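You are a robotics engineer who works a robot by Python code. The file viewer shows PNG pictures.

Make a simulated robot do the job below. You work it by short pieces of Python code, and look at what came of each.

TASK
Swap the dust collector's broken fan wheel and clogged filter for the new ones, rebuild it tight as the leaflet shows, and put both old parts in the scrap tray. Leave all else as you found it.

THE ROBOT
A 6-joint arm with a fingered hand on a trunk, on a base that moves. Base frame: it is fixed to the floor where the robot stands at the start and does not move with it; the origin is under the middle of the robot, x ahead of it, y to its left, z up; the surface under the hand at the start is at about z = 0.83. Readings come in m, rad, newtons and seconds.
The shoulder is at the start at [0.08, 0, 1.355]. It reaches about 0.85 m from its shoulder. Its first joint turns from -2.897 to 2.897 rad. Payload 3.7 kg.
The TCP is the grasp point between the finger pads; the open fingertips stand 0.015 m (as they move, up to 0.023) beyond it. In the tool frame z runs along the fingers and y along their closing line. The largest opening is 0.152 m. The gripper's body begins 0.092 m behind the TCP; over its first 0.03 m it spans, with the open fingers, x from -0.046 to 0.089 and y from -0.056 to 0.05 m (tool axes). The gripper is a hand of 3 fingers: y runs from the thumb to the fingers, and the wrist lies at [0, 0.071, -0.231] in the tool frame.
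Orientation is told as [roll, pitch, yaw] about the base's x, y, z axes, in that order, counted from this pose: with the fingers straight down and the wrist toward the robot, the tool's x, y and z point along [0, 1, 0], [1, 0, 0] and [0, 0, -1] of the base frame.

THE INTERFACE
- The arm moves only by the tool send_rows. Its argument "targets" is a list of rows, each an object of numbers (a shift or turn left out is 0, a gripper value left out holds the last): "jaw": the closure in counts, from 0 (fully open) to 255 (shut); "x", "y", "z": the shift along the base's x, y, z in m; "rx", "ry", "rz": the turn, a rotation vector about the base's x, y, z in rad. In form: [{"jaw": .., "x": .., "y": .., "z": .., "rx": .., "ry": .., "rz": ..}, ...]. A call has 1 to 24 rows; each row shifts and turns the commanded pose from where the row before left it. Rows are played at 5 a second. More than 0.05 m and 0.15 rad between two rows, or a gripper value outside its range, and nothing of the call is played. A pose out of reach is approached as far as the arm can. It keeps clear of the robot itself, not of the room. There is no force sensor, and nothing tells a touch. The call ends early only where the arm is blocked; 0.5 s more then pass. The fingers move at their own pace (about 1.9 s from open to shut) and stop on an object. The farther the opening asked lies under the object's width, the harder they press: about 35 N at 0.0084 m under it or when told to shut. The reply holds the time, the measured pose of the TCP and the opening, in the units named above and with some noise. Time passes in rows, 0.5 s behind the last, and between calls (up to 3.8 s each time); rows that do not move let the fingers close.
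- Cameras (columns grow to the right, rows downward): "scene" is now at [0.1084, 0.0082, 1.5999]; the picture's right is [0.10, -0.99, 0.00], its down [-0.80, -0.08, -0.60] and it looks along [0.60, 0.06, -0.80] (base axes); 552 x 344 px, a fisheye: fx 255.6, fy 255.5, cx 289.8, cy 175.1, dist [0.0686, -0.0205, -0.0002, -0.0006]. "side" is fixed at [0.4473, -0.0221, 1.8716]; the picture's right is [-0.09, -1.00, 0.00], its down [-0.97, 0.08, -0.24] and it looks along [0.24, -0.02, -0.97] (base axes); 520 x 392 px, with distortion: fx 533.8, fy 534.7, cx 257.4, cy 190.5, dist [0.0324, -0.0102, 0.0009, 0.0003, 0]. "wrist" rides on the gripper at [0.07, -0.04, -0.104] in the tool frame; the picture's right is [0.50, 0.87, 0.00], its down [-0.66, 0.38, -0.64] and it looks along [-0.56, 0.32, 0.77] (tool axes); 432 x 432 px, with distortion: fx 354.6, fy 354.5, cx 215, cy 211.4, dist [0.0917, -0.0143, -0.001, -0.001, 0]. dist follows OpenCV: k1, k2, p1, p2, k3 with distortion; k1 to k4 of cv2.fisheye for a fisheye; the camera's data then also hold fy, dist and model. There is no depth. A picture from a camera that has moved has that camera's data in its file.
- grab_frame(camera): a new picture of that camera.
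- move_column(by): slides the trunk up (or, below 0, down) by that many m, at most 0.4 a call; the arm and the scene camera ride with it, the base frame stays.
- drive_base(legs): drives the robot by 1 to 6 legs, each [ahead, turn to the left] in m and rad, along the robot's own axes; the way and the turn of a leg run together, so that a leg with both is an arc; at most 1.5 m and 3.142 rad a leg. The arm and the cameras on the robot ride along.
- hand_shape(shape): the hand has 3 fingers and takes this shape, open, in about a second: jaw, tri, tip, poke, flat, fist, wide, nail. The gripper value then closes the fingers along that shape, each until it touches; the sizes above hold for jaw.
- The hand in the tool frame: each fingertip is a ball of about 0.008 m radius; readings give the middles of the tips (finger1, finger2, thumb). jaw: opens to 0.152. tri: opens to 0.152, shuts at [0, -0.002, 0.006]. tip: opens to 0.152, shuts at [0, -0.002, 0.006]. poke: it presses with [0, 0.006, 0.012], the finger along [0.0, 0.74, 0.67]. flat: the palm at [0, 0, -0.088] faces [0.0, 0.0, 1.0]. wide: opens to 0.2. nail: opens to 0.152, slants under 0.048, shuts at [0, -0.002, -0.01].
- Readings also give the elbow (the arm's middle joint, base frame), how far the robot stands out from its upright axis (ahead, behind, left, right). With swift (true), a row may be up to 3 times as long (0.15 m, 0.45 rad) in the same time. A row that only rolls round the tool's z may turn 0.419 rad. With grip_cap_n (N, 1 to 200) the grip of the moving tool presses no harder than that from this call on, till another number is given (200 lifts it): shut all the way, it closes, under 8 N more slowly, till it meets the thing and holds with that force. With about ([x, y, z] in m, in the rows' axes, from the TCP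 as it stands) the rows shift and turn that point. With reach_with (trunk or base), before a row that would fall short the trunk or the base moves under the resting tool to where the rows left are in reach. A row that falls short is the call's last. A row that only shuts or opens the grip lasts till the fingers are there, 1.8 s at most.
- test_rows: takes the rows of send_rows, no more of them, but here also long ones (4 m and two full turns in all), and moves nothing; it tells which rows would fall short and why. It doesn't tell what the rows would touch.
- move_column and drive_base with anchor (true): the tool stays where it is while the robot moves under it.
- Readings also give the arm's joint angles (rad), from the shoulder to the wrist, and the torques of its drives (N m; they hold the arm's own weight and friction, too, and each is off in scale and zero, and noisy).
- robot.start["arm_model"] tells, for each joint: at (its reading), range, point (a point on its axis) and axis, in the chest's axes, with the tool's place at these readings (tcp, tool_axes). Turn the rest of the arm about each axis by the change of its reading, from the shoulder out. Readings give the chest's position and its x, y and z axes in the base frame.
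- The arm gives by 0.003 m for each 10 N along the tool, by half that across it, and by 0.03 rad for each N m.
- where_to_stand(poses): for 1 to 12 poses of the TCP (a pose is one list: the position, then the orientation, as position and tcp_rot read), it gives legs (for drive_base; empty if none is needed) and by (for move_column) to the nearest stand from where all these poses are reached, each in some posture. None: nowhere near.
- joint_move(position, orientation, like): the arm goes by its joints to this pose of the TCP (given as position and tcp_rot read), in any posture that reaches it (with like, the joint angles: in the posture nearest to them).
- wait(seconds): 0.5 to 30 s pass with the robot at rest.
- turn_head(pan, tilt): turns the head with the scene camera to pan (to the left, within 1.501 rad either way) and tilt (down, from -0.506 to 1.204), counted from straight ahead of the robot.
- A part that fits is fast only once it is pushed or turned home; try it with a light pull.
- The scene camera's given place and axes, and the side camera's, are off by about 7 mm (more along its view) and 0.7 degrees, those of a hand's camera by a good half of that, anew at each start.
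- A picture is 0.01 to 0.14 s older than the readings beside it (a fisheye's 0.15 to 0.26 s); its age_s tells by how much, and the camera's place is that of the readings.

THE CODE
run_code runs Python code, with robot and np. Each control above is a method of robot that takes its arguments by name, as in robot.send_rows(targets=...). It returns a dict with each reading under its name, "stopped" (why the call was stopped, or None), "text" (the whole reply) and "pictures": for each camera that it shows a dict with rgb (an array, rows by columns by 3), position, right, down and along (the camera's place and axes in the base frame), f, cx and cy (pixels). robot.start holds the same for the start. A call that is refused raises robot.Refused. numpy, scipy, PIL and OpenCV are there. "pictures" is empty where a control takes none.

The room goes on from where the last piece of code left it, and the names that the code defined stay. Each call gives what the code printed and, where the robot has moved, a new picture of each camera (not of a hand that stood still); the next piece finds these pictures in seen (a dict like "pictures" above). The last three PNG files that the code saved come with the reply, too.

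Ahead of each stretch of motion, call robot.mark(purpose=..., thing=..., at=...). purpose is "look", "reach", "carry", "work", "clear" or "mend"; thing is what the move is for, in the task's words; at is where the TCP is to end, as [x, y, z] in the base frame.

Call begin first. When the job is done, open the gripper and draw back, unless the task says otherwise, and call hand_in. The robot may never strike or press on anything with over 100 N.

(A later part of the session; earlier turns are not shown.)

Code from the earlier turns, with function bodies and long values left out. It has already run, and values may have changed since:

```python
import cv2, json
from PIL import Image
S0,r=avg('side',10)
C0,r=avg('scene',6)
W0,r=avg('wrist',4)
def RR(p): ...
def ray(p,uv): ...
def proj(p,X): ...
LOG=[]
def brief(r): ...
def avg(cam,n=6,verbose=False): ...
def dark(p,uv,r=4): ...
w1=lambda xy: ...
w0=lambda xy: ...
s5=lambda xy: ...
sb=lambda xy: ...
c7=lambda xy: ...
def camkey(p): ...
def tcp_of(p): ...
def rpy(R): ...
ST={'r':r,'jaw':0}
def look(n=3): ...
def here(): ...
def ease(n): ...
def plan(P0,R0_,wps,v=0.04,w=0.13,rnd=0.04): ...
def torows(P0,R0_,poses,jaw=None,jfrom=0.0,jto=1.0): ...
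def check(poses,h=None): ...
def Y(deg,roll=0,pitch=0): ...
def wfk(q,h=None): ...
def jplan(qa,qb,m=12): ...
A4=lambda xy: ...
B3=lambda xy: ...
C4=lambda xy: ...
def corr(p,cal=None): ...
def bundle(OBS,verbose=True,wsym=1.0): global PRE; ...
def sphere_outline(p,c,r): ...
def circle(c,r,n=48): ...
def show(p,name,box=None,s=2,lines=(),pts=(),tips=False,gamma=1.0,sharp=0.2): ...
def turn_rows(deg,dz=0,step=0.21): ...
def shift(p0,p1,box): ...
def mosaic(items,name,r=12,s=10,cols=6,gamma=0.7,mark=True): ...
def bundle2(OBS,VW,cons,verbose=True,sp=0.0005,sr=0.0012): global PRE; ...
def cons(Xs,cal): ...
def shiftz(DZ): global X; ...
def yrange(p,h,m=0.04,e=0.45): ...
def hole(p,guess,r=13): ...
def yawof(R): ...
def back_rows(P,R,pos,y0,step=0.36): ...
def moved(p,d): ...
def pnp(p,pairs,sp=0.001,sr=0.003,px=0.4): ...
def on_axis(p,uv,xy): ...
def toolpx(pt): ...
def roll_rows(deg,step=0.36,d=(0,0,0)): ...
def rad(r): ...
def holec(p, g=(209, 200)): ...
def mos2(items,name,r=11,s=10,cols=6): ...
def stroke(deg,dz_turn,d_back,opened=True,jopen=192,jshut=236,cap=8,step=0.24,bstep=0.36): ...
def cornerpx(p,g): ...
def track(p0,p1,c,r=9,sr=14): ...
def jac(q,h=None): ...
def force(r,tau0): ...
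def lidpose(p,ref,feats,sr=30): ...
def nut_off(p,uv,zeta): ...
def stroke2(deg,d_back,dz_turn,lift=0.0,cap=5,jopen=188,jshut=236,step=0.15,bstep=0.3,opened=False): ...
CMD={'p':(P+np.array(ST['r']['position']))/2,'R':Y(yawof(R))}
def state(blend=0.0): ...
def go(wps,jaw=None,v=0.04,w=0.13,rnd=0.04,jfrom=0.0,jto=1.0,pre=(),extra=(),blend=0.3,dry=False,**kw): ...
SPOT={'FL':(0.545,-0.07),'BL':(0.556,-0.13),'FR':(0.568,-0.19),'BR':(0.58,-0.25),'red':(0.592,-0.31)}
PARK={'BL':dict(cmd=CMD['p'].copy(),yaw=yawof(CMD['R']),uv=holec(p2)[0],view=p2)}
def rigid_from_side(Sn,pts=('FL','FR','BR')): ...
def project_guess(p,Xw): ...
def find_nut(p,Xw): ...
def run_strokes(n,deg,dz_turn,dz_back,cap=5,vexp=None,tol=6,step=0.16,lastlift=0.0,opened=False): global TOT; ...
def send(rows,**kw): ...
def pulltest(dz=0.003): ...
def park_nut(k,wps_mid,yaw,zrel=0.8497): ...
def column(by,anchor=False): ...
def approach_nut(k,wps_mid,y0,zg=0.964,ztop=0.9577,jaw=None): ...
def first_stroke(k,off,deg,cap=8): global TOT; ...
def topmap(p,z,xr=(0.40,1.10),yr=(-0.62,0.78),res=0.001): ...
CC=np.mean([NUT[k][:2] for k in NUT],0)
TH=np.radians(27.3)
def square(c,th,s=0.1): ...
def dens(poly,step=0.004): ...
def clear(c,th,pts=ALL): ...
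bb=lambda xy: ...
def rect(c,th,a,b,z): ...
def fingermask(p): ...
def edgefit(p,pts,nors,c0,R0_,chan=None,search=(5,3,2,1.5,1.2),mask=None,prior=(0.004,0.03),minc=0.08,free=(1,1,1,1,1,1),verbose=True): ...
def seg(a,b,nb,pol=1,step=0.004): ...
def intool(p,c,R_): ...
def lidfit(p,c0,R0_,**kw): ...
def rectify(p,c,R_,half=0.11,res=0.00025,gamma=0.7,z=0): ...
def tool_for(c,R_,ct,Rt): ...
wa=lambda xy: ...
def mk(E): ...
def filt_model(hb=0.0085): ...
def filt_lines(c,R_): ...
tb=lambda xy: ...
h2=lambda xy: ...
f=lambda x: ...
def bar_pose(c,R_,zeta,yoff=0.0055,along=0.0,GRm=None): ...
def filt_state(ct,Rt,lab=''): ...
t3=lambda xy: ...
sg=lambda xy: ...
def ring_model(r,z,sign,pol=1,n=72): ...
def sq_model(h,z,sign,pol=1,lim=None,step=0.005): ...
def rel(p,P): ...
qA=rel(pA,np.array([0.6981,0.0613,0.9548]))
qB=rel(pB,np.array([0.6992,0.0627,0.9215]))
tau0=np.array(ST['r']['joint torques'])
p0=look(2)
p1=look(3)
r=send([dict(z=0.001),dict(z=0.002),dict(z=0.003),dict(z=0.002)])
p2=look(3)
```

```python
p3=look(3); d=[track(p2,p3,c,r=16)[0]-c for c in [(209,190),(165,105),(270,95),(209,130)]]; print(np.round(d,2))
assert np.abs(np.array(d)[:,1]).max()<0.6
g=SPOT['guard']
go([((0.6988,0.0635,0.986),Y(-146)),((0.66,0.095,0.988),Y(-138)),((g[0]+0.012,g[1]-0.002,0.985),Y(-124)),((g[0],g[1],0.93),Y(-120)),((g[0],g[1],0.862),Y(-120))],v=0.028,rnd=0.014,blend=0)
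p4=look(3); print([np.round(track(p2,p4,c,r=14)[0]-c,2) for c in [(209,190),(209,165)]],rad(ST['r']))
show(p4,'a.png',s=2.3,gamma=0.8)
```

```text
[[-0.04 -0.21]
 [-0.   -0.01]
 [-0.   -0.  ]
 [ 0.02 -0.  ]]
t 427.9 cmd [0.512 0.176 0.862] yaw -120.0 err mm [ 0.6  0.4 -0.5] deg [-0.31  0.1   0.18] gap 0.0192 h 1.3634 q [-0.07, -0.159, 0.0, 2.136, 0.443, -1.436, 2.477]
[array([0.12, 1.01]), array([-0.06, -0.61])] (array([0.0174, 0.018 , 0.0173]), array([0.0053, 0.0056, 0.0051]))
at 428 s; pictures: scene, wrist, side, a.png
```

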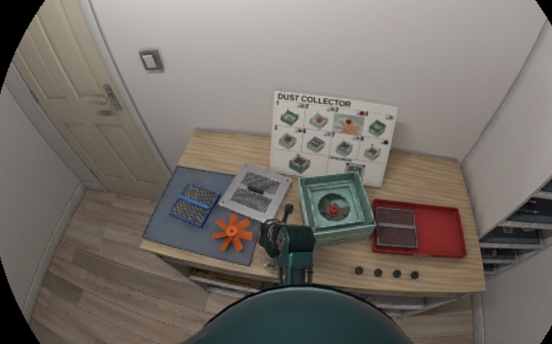

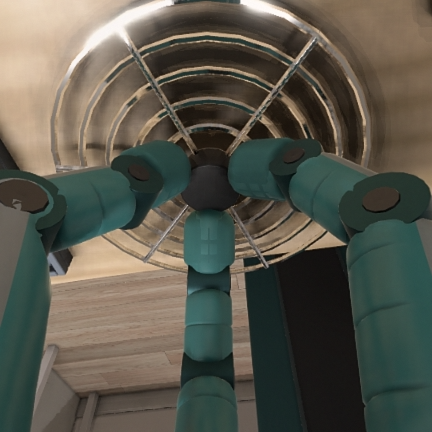

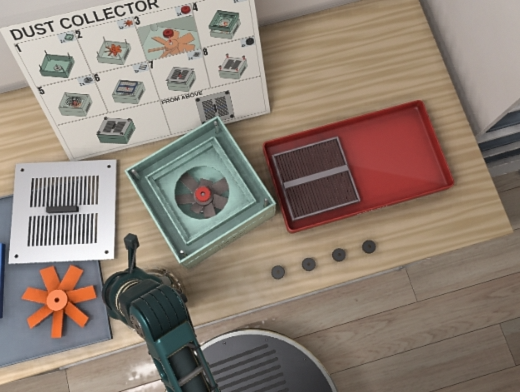

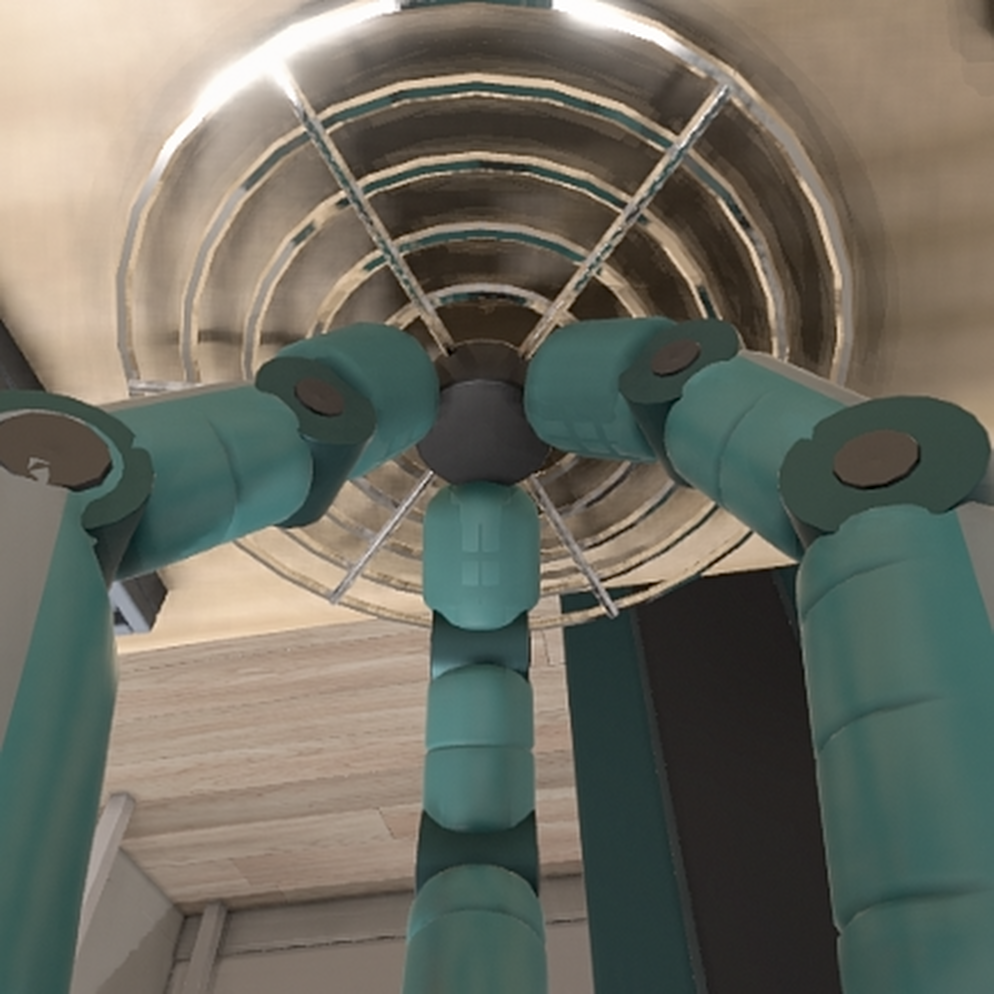

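```python
tau0=np.array(ST['r']['joint torques'])
r=send([dict(z=-0.004),dict(z=-0.003),dict(z=-0.0018),dict(z=-0.0007)]); print(rad(r),force(r,tau0)[0]); p5=look(3)
print([np.round(track(p4,p5,c,r=14)[0]-c,2) for c in [(209,190),(165,105),(270,95),(145,260)]])
robot.mark(purpose='clear',thing='finger guard',at=[0.512,0.176,0.9])
r=send([dict(jaw=200)]); state(); p6=look(3); print(rad(r))
print([np.round(track(p5,p6,c,r=14)[0]-c,2) for c in [(209,190),(165,105),(270,95),(145,260)]])
PARK['guard']=dict(cmd=CMD['p'].copy(),yaw=yawof(CMD['R']),view=p6)
S7=avg('side',10); C7=avg('scene',8)
show(S7,'side.png',box=(115,105,290,275),s=7,gamma=0.8)
show(C7,'scene.png',box=(285,160,390,255),s=10,gamma=0.8)
mosaic([('',p5,(209,170)),('',p6,(209,170))],'a.png',r=120,s=3,cols=2,gamma=0.7,mark=False)
```

```text
(array([0.0174, 0.018 , 0.0173]), array([0.0056, 0.0056, 0.0051])) [-0.3068  0.791  -0.1969]
[array([0.09, 0.26]), array([-0.41,  0.22]), array([-0.28, -0.22]), array([-4.26, -1.88])]
t 430.3 cmd [0.512  0.176  0.8525] yaw -120.0 err mm [-0.2 -0.3  0.5] deg [-0.23  0.06  0.14] gap 0.0325 h 1.3634 q [-0.068, -0.168, 0.0, 2.112, 0.447, -1.405, 2.459]
(array([0.0245, 0.0238, 0.0239]), array([0.0063, 0.0064, 0.0058]))
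[array([-5.91, -9.01]), array([ 1.15, -3.49]), array([-0.84, -3.2 ]), array([-1.64, -0.94])]
at 430 s; pictures: scene, wrist, side, side.png, scene.png, a.png
```

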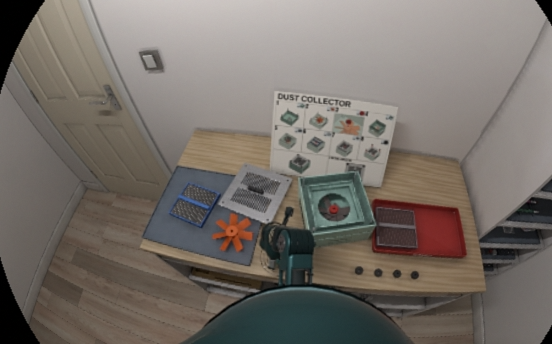

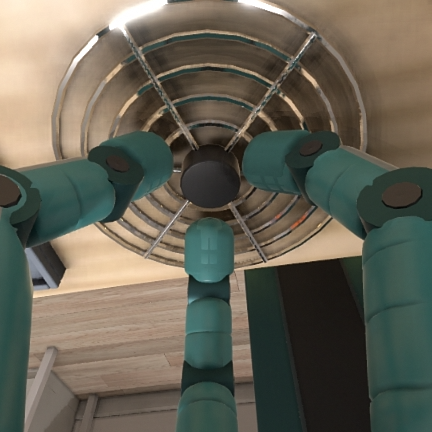

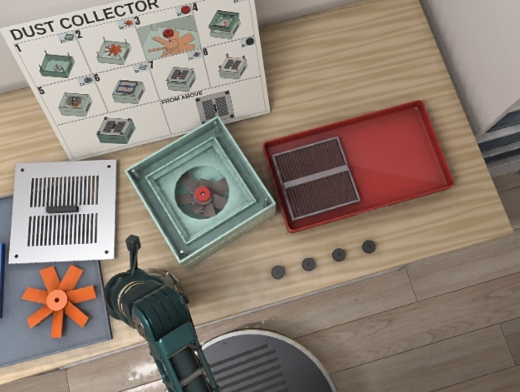

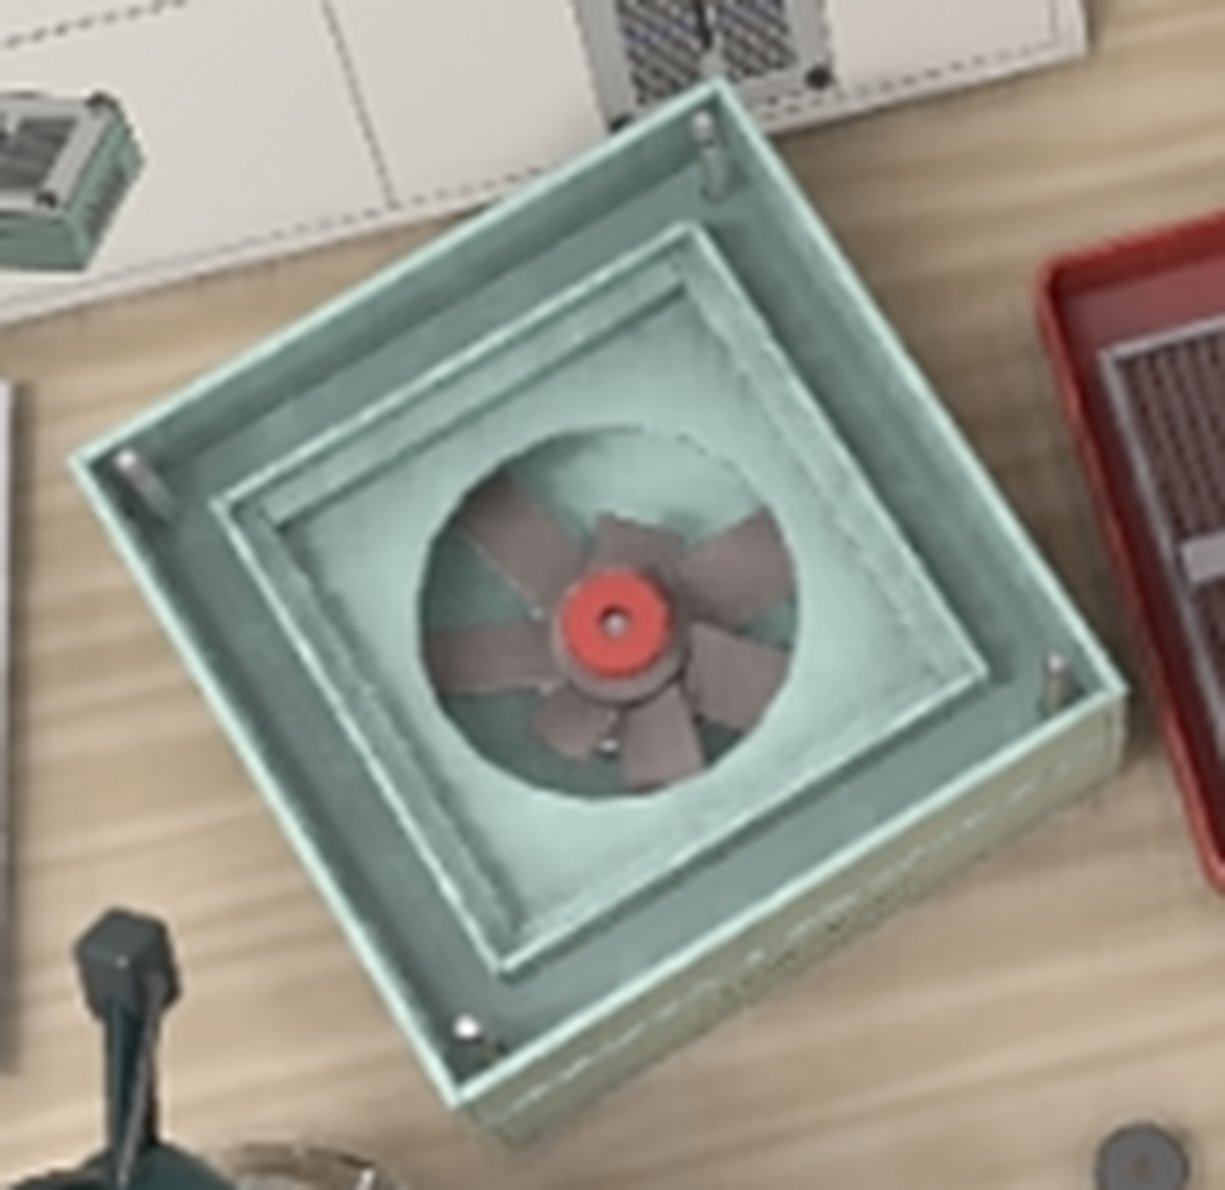

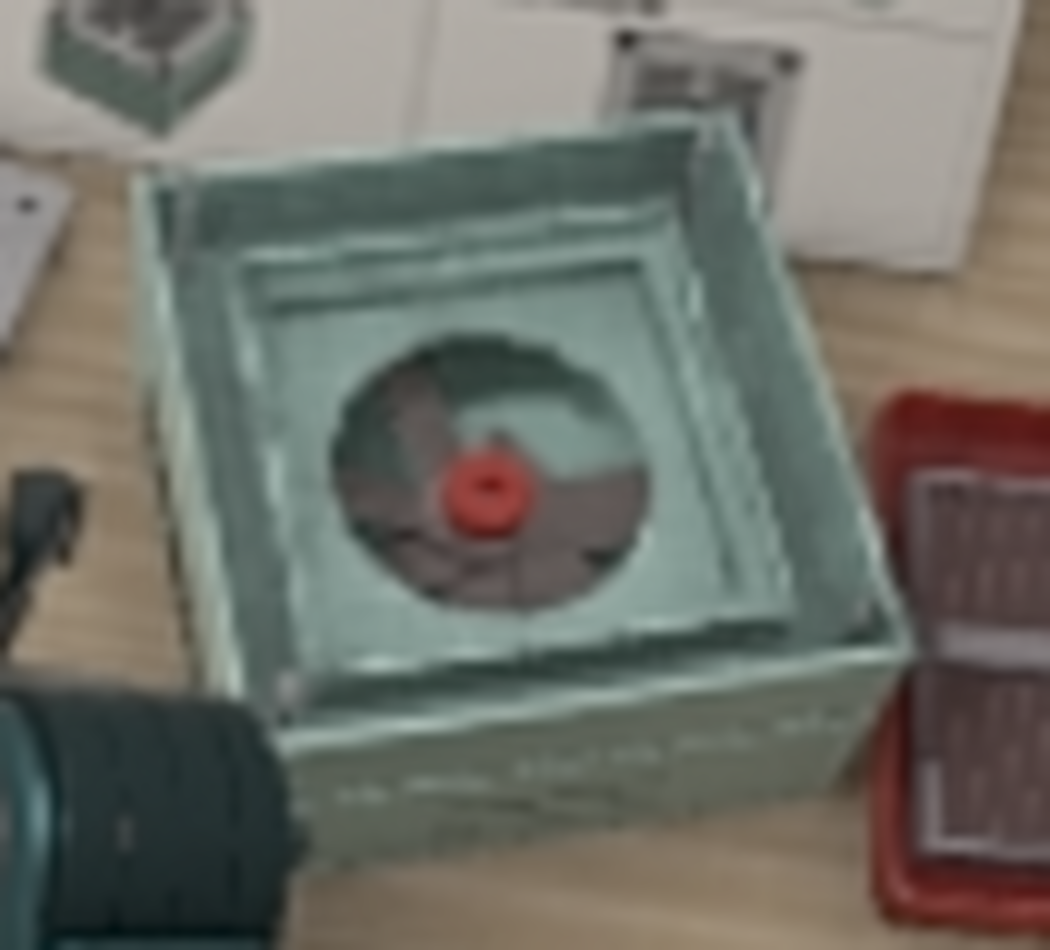

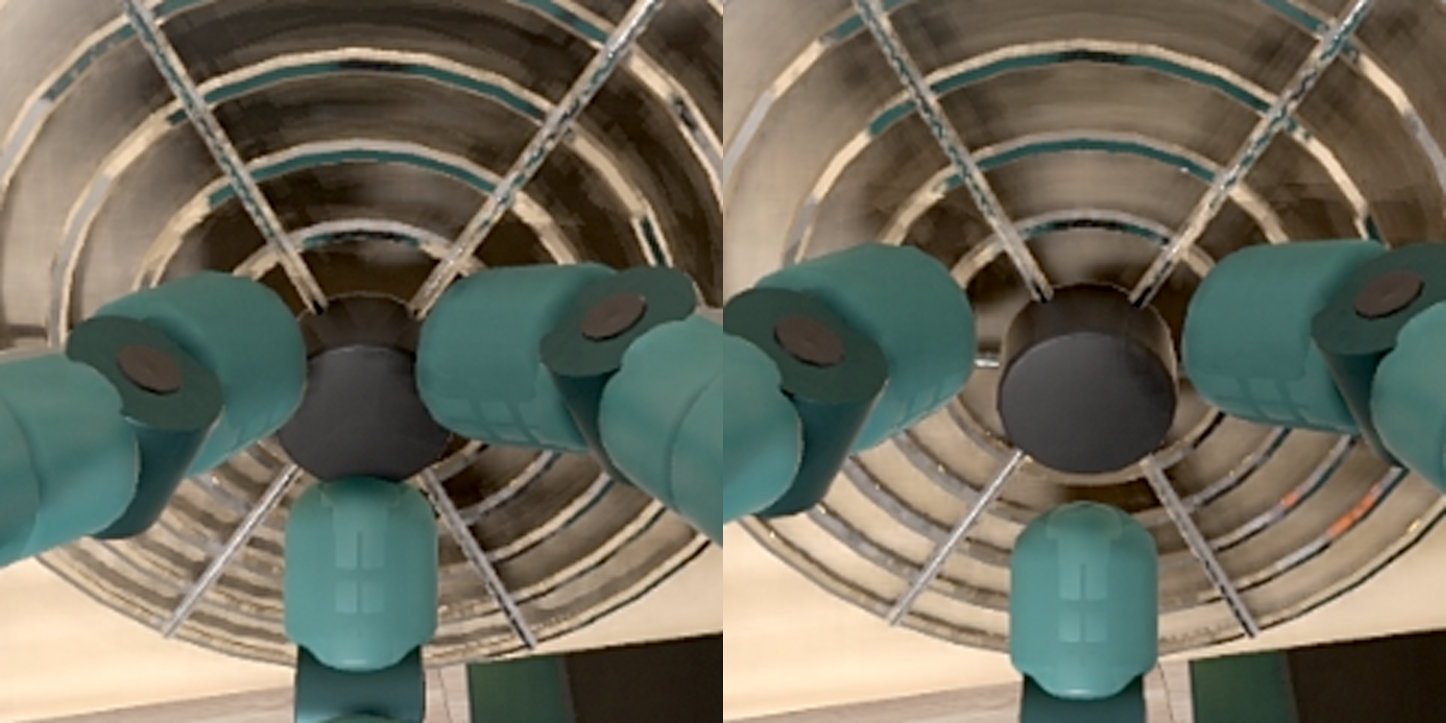

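```python
print(len(LOG)); 
gs=[(i,round(q['gap'],3)) for i,q in enumerate(LOG)]
seen_g={}
for i,g in gs: seen_g.setdefault(round(g/0.005)*0.005,[]).append(i)
print({round(k,3):v[-3:] for k,v in sorted(seen_g.items())})
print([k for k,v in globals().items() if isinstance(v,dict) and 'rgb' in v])
print(robot.start.keys()); print(robot.start['text'][:1500])
```

```text
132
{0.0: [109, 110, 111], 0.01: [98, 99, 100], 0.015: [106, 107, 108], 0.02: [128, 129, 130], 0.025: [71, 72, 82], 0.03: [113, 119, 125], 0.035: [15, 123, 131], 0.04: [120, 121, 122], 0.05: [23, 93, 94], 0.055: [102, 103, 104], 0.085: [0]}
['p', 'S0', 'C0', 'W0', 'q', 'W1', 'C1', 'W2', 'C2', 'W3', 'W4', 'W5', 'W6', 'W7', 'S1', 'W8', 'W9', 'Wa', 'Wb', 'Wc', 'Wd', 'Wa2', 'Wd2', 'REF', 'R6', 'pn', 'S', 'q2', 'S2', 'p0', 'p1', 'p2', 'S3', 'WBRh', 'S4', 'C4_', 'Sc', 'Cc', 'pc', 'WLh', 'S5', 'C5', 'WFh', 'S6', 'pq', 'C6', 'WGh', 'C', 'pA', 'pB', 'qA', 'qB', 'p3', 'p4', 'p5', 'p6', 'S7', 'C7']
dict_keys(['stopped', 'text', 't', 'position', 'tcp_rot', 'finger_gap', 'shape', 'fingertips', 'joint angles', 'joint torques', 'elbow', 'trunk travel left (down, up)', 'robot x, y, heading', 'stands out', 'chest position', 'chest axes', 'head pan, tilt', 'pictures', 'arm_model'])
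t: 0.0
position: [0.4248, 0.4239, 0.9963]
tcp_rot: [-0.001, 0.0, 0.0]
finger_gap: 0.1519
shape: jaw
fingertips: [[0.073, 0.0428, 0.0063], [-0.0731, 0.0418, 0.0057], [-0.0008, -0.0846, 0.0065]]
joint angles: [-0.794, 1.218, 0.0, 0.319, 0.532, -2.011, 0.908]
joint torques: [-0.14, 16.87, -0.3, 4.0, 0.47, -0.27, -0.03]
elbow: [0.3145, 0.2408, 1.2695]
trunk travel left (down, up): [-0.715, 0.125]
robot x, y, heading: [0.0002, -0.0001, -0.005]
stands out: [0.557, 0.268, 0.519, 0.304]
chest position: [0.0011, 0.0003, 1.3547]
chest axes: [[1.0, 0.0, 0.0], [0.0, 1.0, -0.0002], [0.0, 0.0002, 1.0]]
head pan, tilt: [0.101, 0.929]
at 430 s; pictures: none, as the robot has not moved
```

```python
tiles=[]
for nm,q in [('W0',W0),('L0',LOG[0]),('L104',LOG[104]),('L122',LOG[122])]:
    print(nm,q.get('gap'),q.get('tips'))
    im=cv2.resize(q['fl'].astype(np.float32),None,fx=1.7,fy=1.7,interpolation=cv2.INTER_LANCZOS4); tiles.append((255*(np.clip(im,0,255)/255)**0.7).astype(np.uint8))
Image.fromarray(np.vstack([np.hstack(tiles[:2]),np.hstack(tiles[2:])])).save('a.png')
for nm in ['W1','W2','W3','W4','W5']: print(nm,globals()[nm].get('gap'))
show(S0,'side.png',s=2.5,gamma=0.8)
show(C0,'scene.png',s=2.5,gamma=0.8)
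```

```text
W0 None None
L0 0.0837 [[ 0.0428  0.0255  0.0065]
 [-0.0426  0.0252  0.0067]
 [ 0.     -0.0511  0.0057]]
L104 0.0538 [[ 0.0298  0.0168  0.0054]
 [-0.0301  0.0181  0.0055]
 [ 0.     -0.0352  0.0064]]
L122 0.0397 [[ 0.0241  0.0135  0.0062]
 [-0.0246  0.0142  0.0066]
 [ 0.0002 -0.0276  0.0062]]
W1 None
W2 None
W3 0.0837
W4 0.0567
W5 0.0395
at 430 s; pictures: a.png, side.png, scene.png
```

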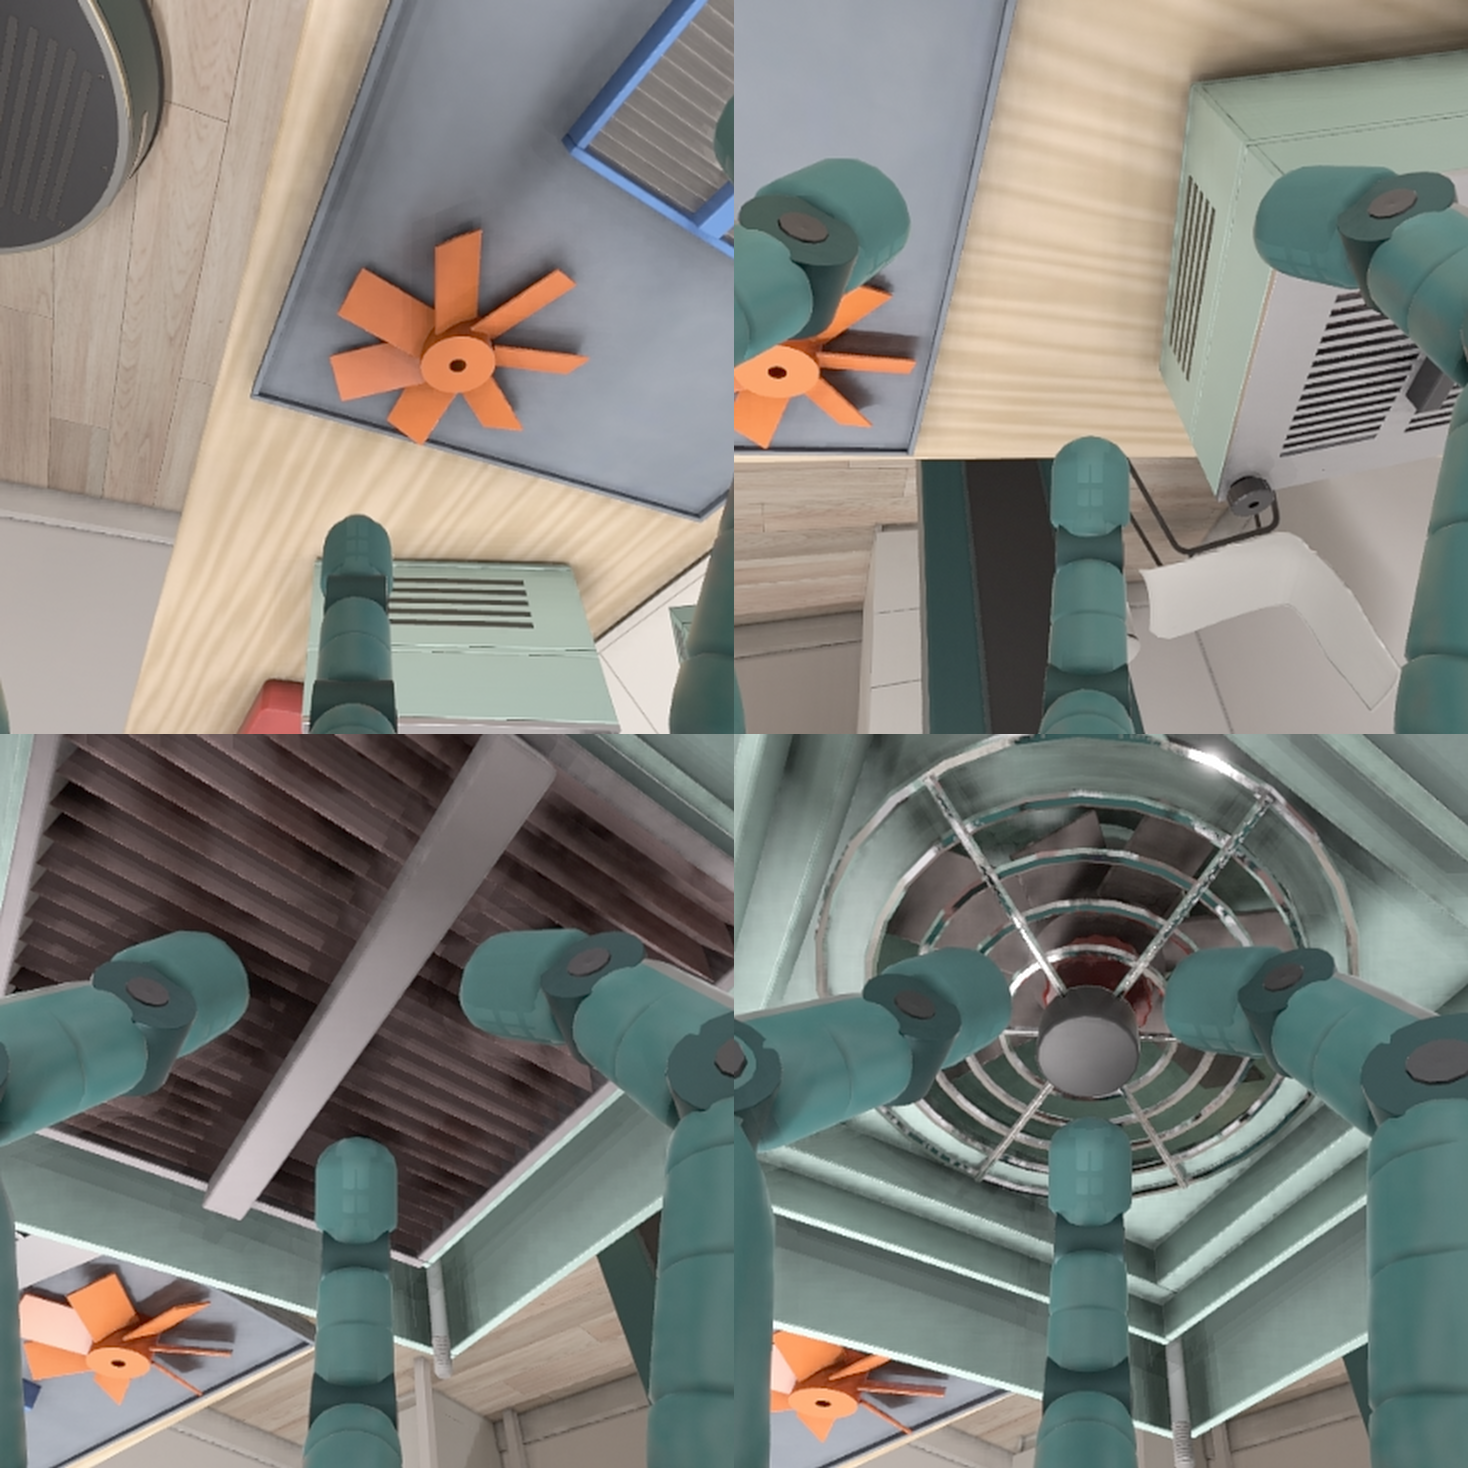

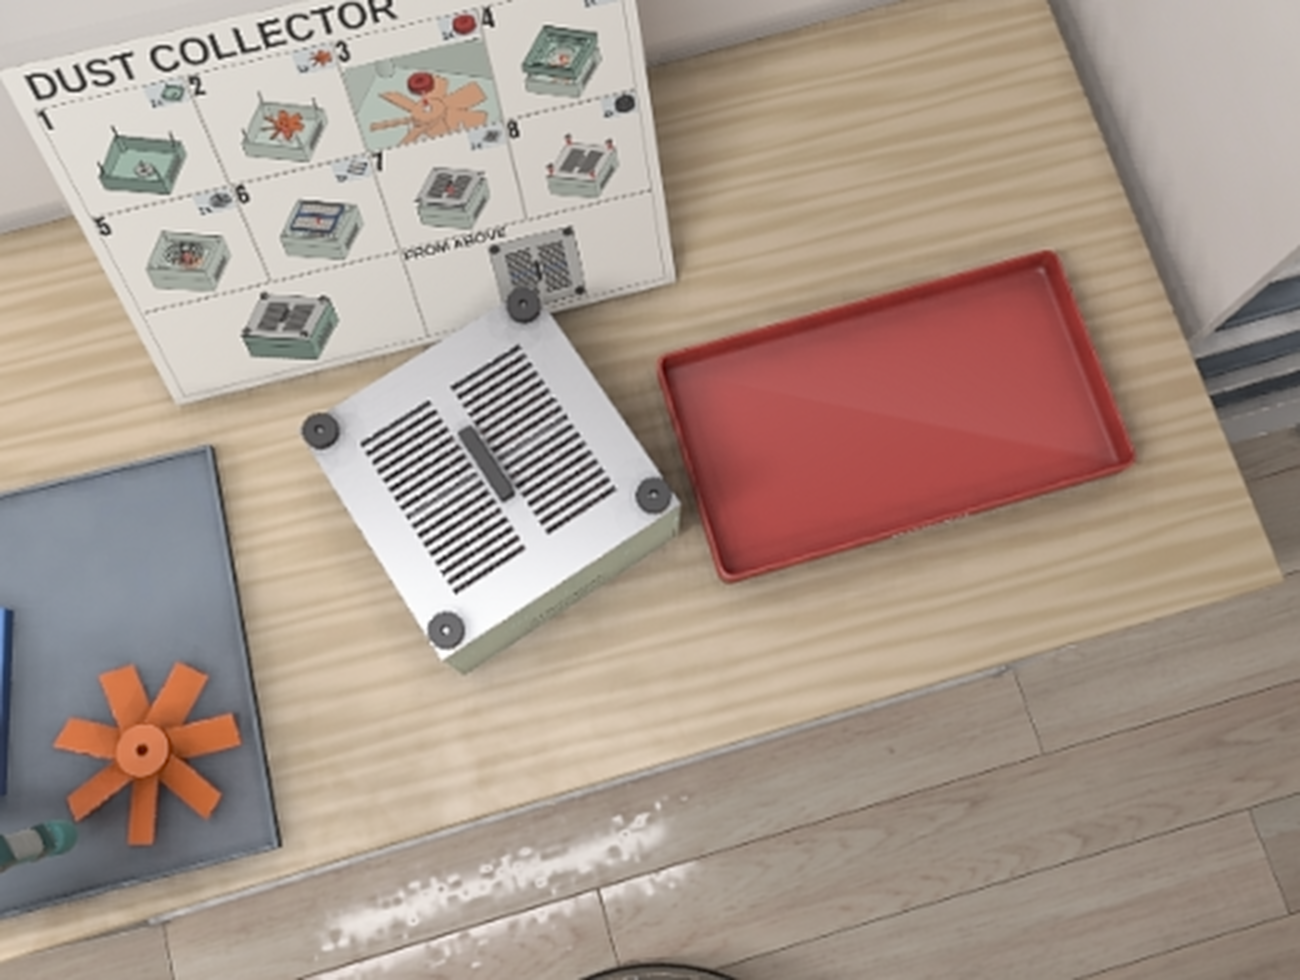

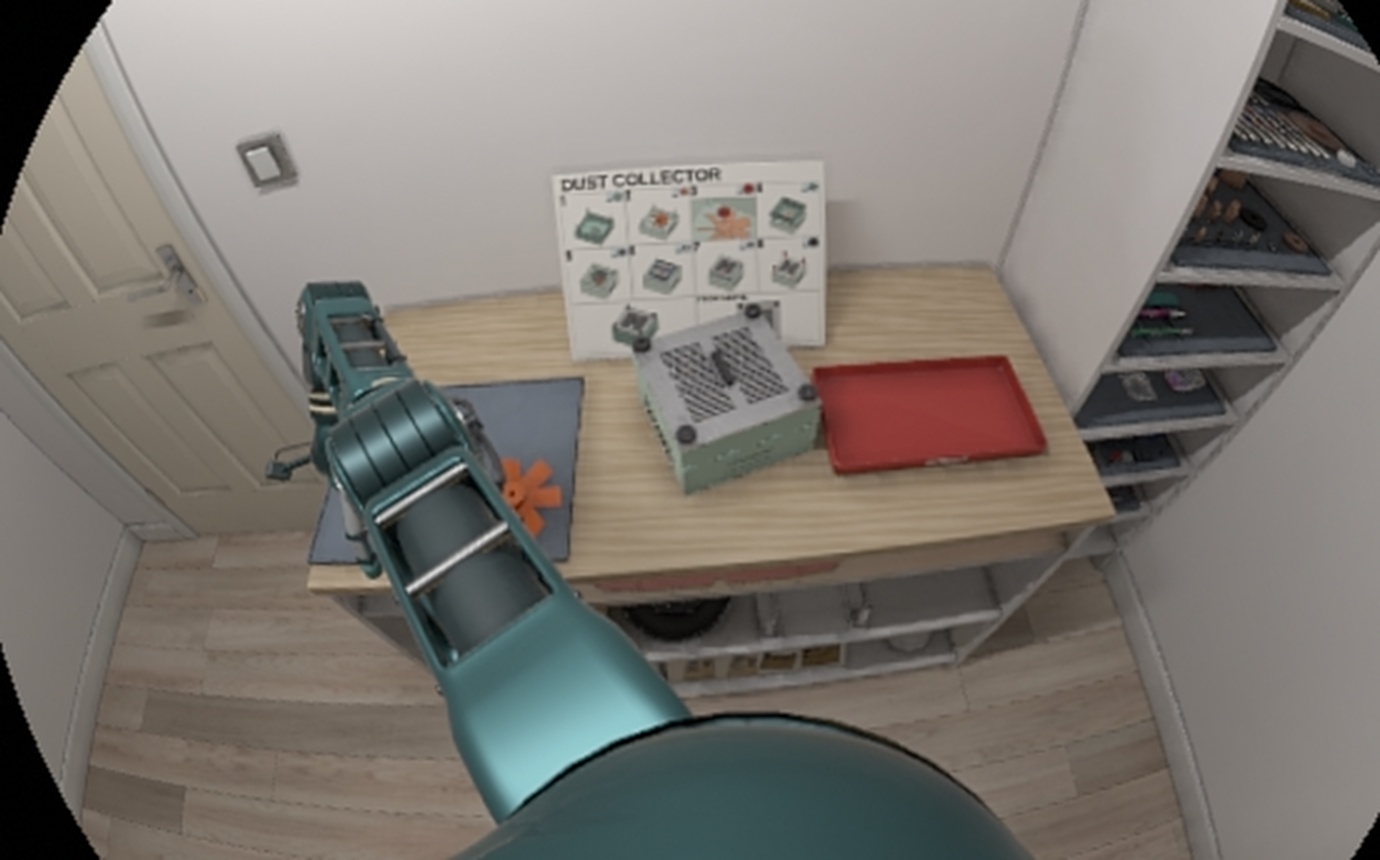

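```python
def finger_pt(q,uv,az,off):
    pc=corr(q); d=q['R'].T@ray(pc,np.array(uv))[0]; o=q['R'].T@(pc['position']-q['P'])
    a=np.radians(az); er=np.array([np.cos(a),np.sin(a),0]); n=np.array([-np.sin(a),np.cos(a),0]); n=n*np.sign(n@o)
    t=(off-o@n)/(d@n); X=o+t*d; return round(X@er,4),round(X[2],4)
f=lambda xy,ox,oy:((xy[0]-ox+.5)/1.7-.5,(xy[1]-oy+.5)/1.7-.5)
for off in (0.009,0.011):
    print(off)
    print('rad .050',finger_pt(LOG[0],f((1392,203),734,0),30,off),finger_pt(LOG[0],f((803,227),734,0),270,off))
    print('rad .035',finger_pt(LOG[104],f((588,961),0,734),30,off),finger_pt(LOG[104],f((146,991),0,734),270,off))
    print('rad .028',finger_pt(LOG[122],f((1284,978),734,734),30,off),finger_pt(LOG[122],f((914,1004),734,734),270,off), 'mid',finger_pt(LOG[122],f((1437,1062),734,734),30,off+0.002))
# silhouette of the back of finger 1 (upper outline in the picture) and its pad side
for nm,q,ox,oy,pts in [('.050',LOG[0],734,0,[(1256,230),(1270,185),(1300,168),(1340,166),(1390,168),(1455,190),(1300,283)]),('.035',LOG[104],0,734,[(461,990),(475,945),(510,930),(570,930),(640,945),(530,1040)])]:
    print(nm,[finger_pt(q,f(u,ox,oy),30,0.0) for u in pts])
```

```text
0.009
rad .050 (np.float64(0.0606), np.float64(-0.0122)) (np.float64(0.0557), np.float64(-0.0157))
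rad .035 (np.float64(0.0504), np.float64(-0.0099)) (np.float64(0.0442), np.float64(-0.0146))
rad .028 (np.float64(0.044), np.float64(-0.0097)) (np.float64(0.0387), np.float64(-0.014)) mid (np.float64(0.0551), np.float64(-0.0436))
0.011
rad .050 (np.float64(0.06), np.float64(-0.0152)) (np.float64(0.0551), np.float64(-0.0185))
rad .035 (np.float64(0.0501), np.float64(-0.013)) (np.float64(0.044), np.float64(-0.0174))
rad .028 (np.float64(0.0439), np.float64(-0.0128)) (np.float64(0.0387), np.float64(-0.0168)) mid (np.float64(0.0547), np.float64(-0.0456))
.050 [(np.float64(0.0404), np.float64(0.0137)), (np.float64(0.0467), np.float64(0.0288)), (np.float64(0.0537), np.float64(0.0296)), (np.float64(0.0602), np.float64(0.0222)), (np.float64(0.0668), np.float64(0.0127)), (np.float64(0.0717), np.float64(-0.0031)), (np.float64(0.0439), np.float64(-0.0097))]
.035 [(np.float64(0.0267), np.float64(0.015)), (np.float64(0.0323), np.float64(0.0311)), (np.float64(0.0408), np.float64(0.0298)), (np.float64(0.0516), np.float64(0.0177)), (np.float64(0.0602), np.float64(0.0015)), (np.float64(0.0368), np.float64(-0.0117))]
at 430 s; pictures: none, as the robot has not moved
```

```python
def hlines(c,th,z0=0.0):
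    return [rect(c,th,0.1,0.1,0.9405+z0),rect(c,th,0.072,0.072,0.926+z0),rect(c,th,0.075,0.075,0.926+z0),rect(c,th,0.063,0.063,0.9117+z0),rect(c,th,0.063,0.063,0.899+z0),rect(c,th,0.097,0.097,0.9405+z0),rect(c,th,0.072,0.072,0.9117+z0),circle((c[0],c[1],0.899+z0),0.05)]
L=hlines(CC,TH)
def clipvis(p,L):
    pc=corr(p); out=[]
    for l in L:
        cc=(l-pc['position'])@RR(pc); m=(cc[:,2]>0.02)&(np.hypot(cc[:,0],cc[:,1])<1.1*cc[:,2])
        idx=np.where(m)[0]; parts=np.split(idx,np.where(np.diff(idx)>1)[0]+1); out.append([l[q] for q in parts if len(q)>1])
    return out
def show2(p,name,L,box=None,s=3,gamma=0.75,pts=()):
    box=box or (0,0,p['rgb'].shape[1],p['rgb'].shape[0]); x0,y0,x1,y1=box
    im=cv2.resize(p['fl'][y0:y1,x0:x1].astype(np.float32),None,fx=s,fy=s,interpolation=cv2.INTER_LANCZOS4); im=(255*(np.clip(im,0,255)/255)**gamma).astype(np.uint8).copy()
    pc=corr(p); T=lambda uv:np.round(((np.array(uv).reshape(-1,2)-[x0,y0]+.5)*s-.5)*8).astype(np.int32)
    cols=[(255,0,0),(0,160,0),(0,120,255),(255,255,0),(255,0,255)]
    for i,ps in enumerate(clipvis(p,L)):
        for l in ps: cv2.polylines(im,[T(proj(pc,l))],False,cols[i%5],1,cv2.LINE_AA,3)
    for X_ in pts:
        u=T(proj(pc,X_))[0]//8; cv2.drawMarker(im,(int(u[0]),int(u[1])),(255,0,0),cv2.MARKER_CROSS,9,1)
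    if name: Image.fromarray(im).save(name)
    return im
show2(qA,'a.png',L,s=3); show2(qB,'b.png',L,s=3); show2(S7,'side.png',L,box=(115,105,290,275),s=7);
```

```text
at 430 s; pictures: a.png, b.png, side.png
```

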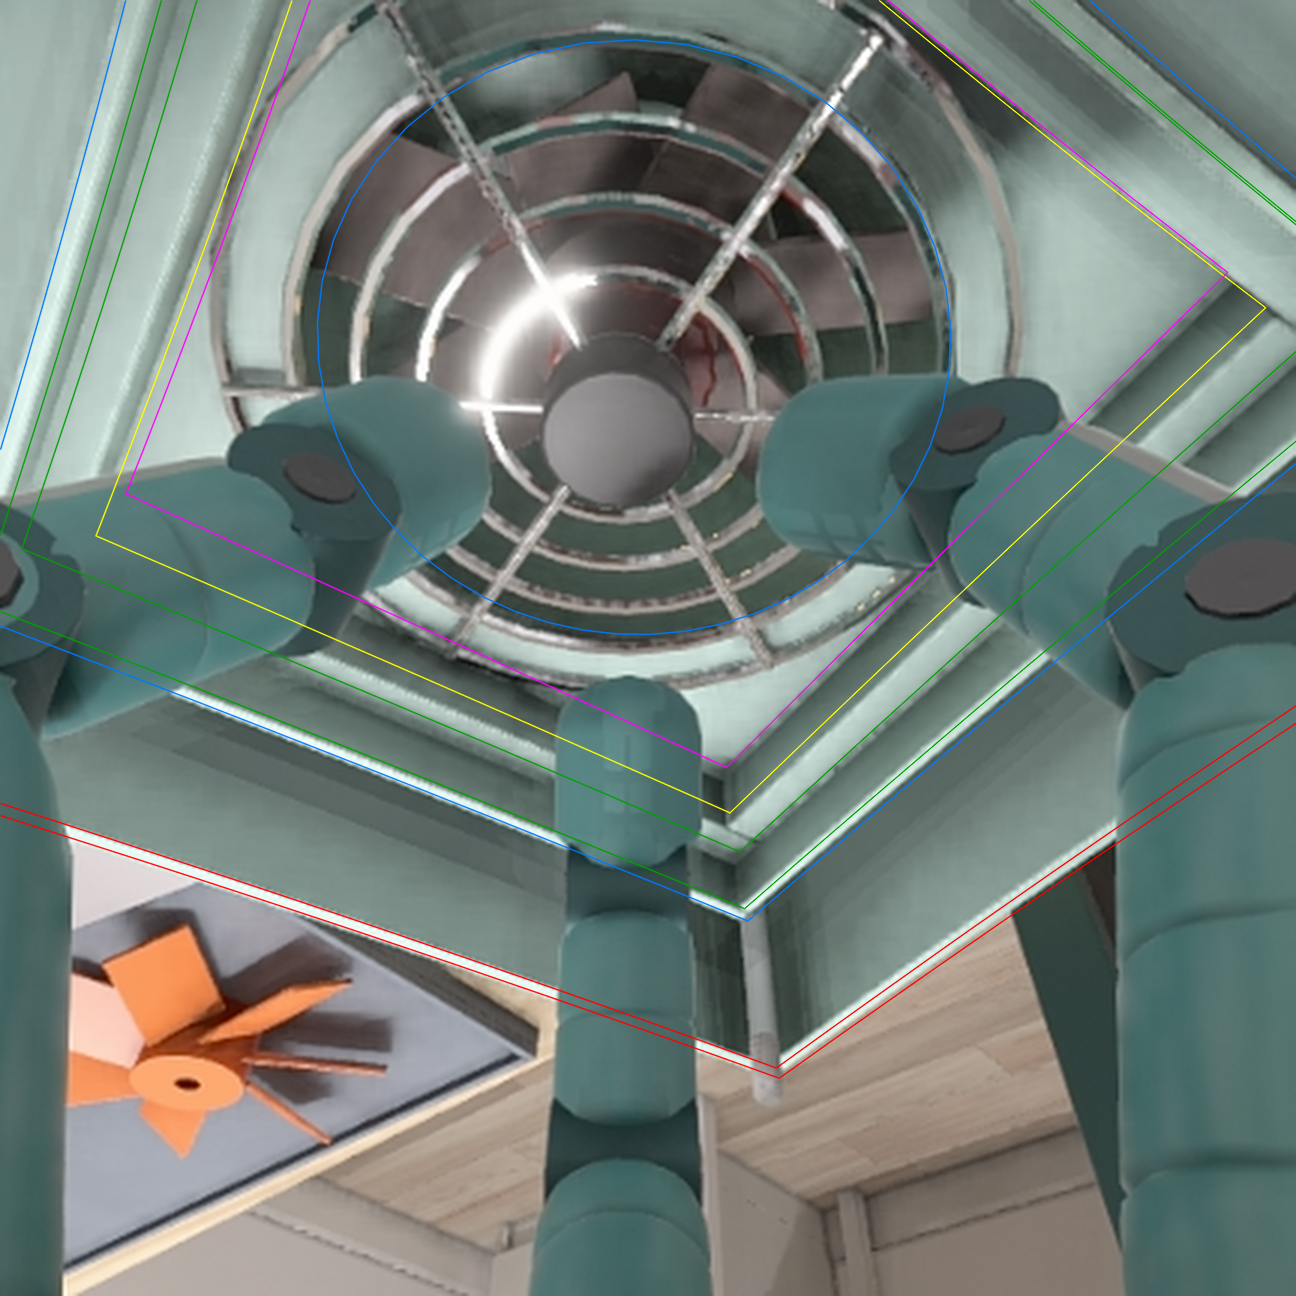

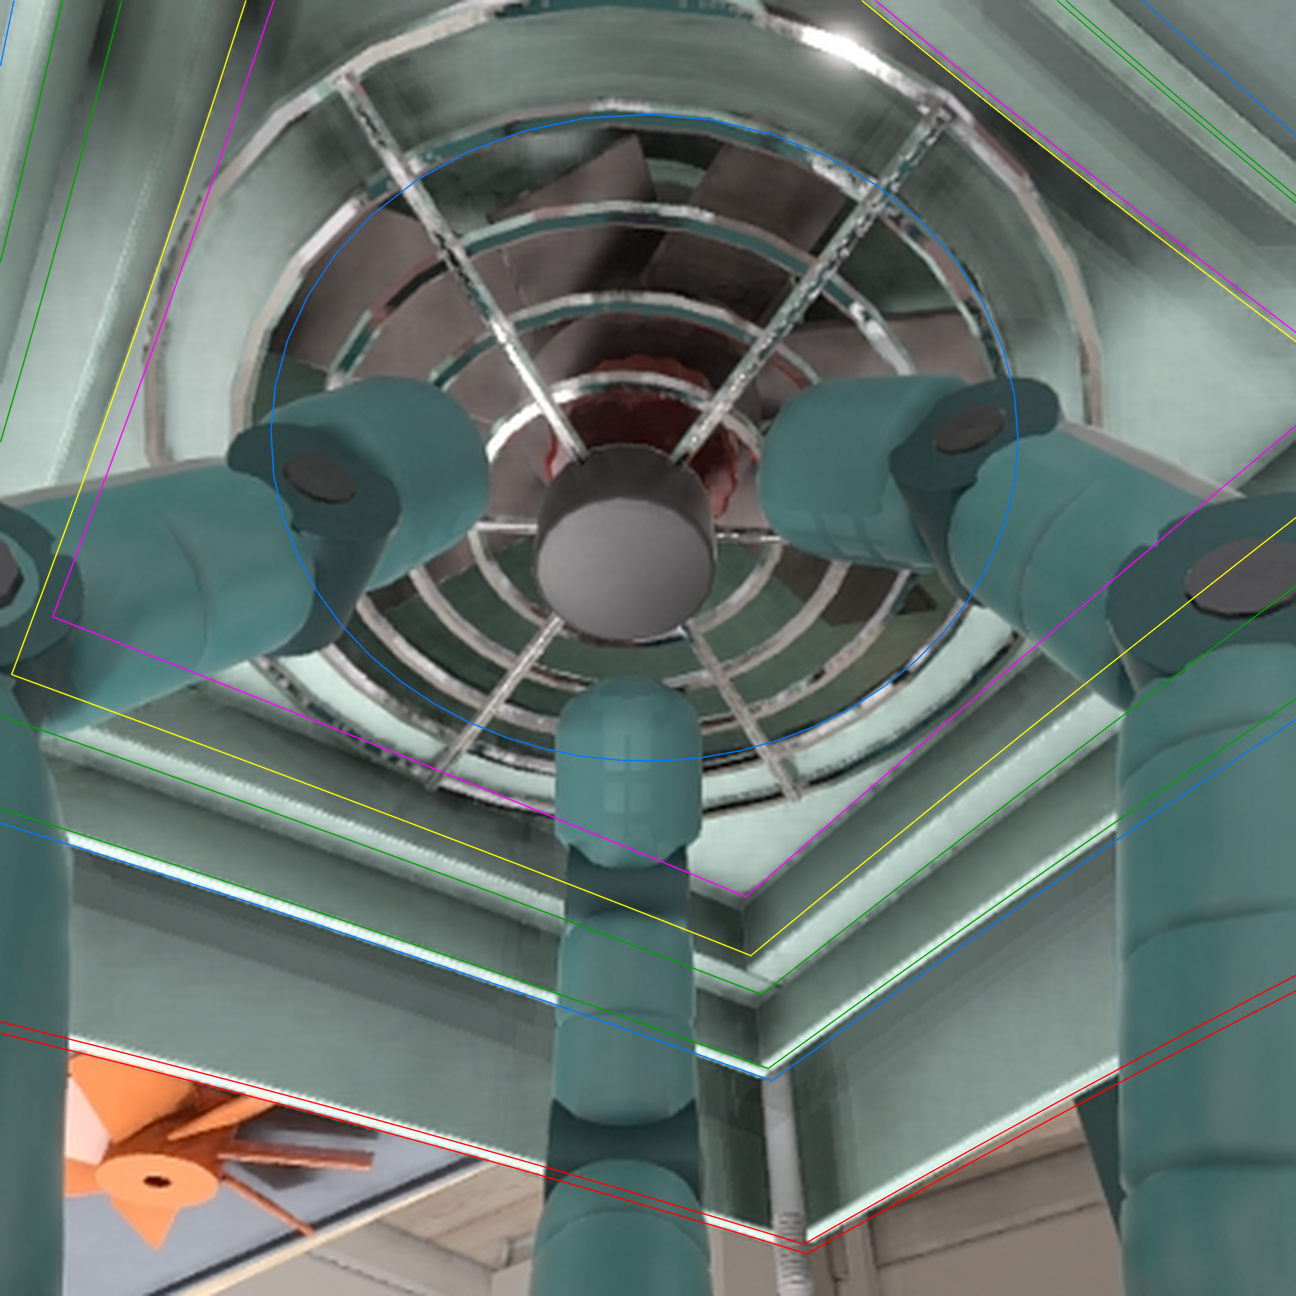

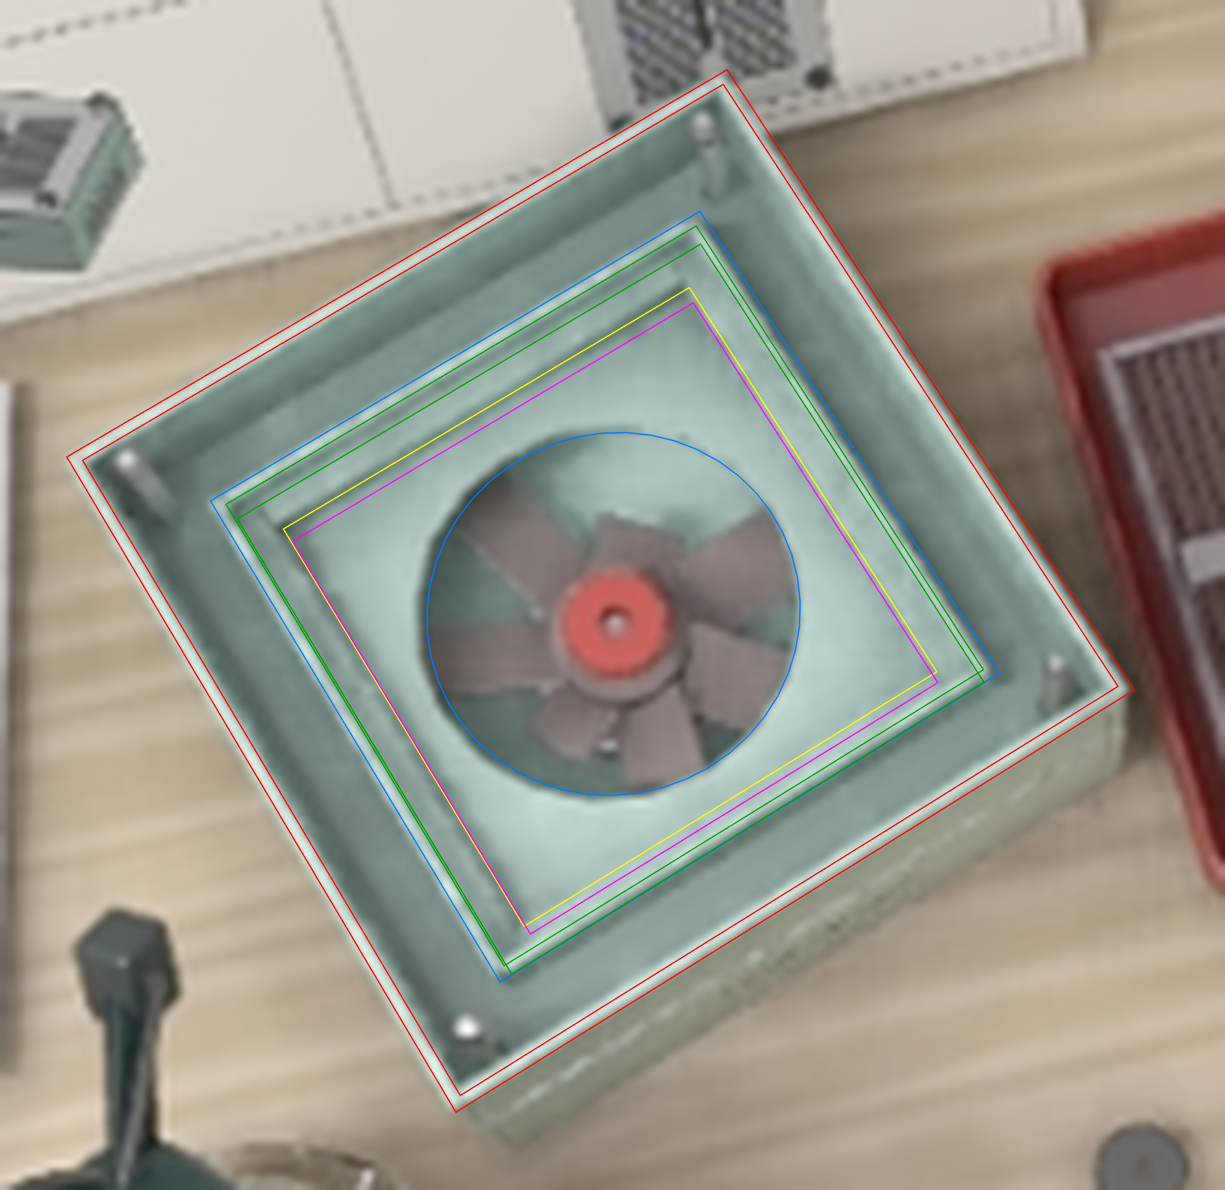

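```python
HC=np.array([0.6983,0.0622]); YH=-137.7
dv=np.array([np.cos(np.radians(162.3)),np.sin(np.radians(162.3))]); HG=HC+0.0139*dv; print(HG)
g=SPOT['guard']
robot.mark(purpose='reach',thing='upper housing',at=[float(HG[0]),float(HG[1]),0.932])
wp=[((g[0],g[1],0.94),Y(-121)),((g[0]+0.012,g[1]-0.004,0.986),Y(-124)),((HG[0]-0.02,HG[1]+0.012,0.988),Y(-135)),((HG[0],HG[1],0.98),Y(YH)),((HG[0],HG[1],0.955),Y(YH))]
poses=go(wp,v=0.035,rnd=0.015,dry=True)
for a,b in poses: print(a,round(yawof(b),1))
```

```text
[0.6851 0.0664]
13 #############
[0.512  0.176  0.8613] -120.1
[0.512  0.176  0.8789] -120.3
[0.512  0.176  0.9053] -120.6
[0.5126 0.1758 0.9404] -121.0
[0.521  0.173  0.9747] -123.3
[0.5438 0.1589 0.9863] -125.5
[0.5733 0.1393 0.9867] -127.8
[0.6028 0.1197 0.9871] -130.1
[0.6324 0.1001 0.9875] -132.5
[0.6619 0.0806 0.9878] -134.8
[0.6826 0.0679 0.9798] -137.5
[0.6851 0.0664 0.964 ] -137.7
[0.6851 0.0664 0.955 ] -137.7
at 430 s; pictures: none, as the robot has not moved
```

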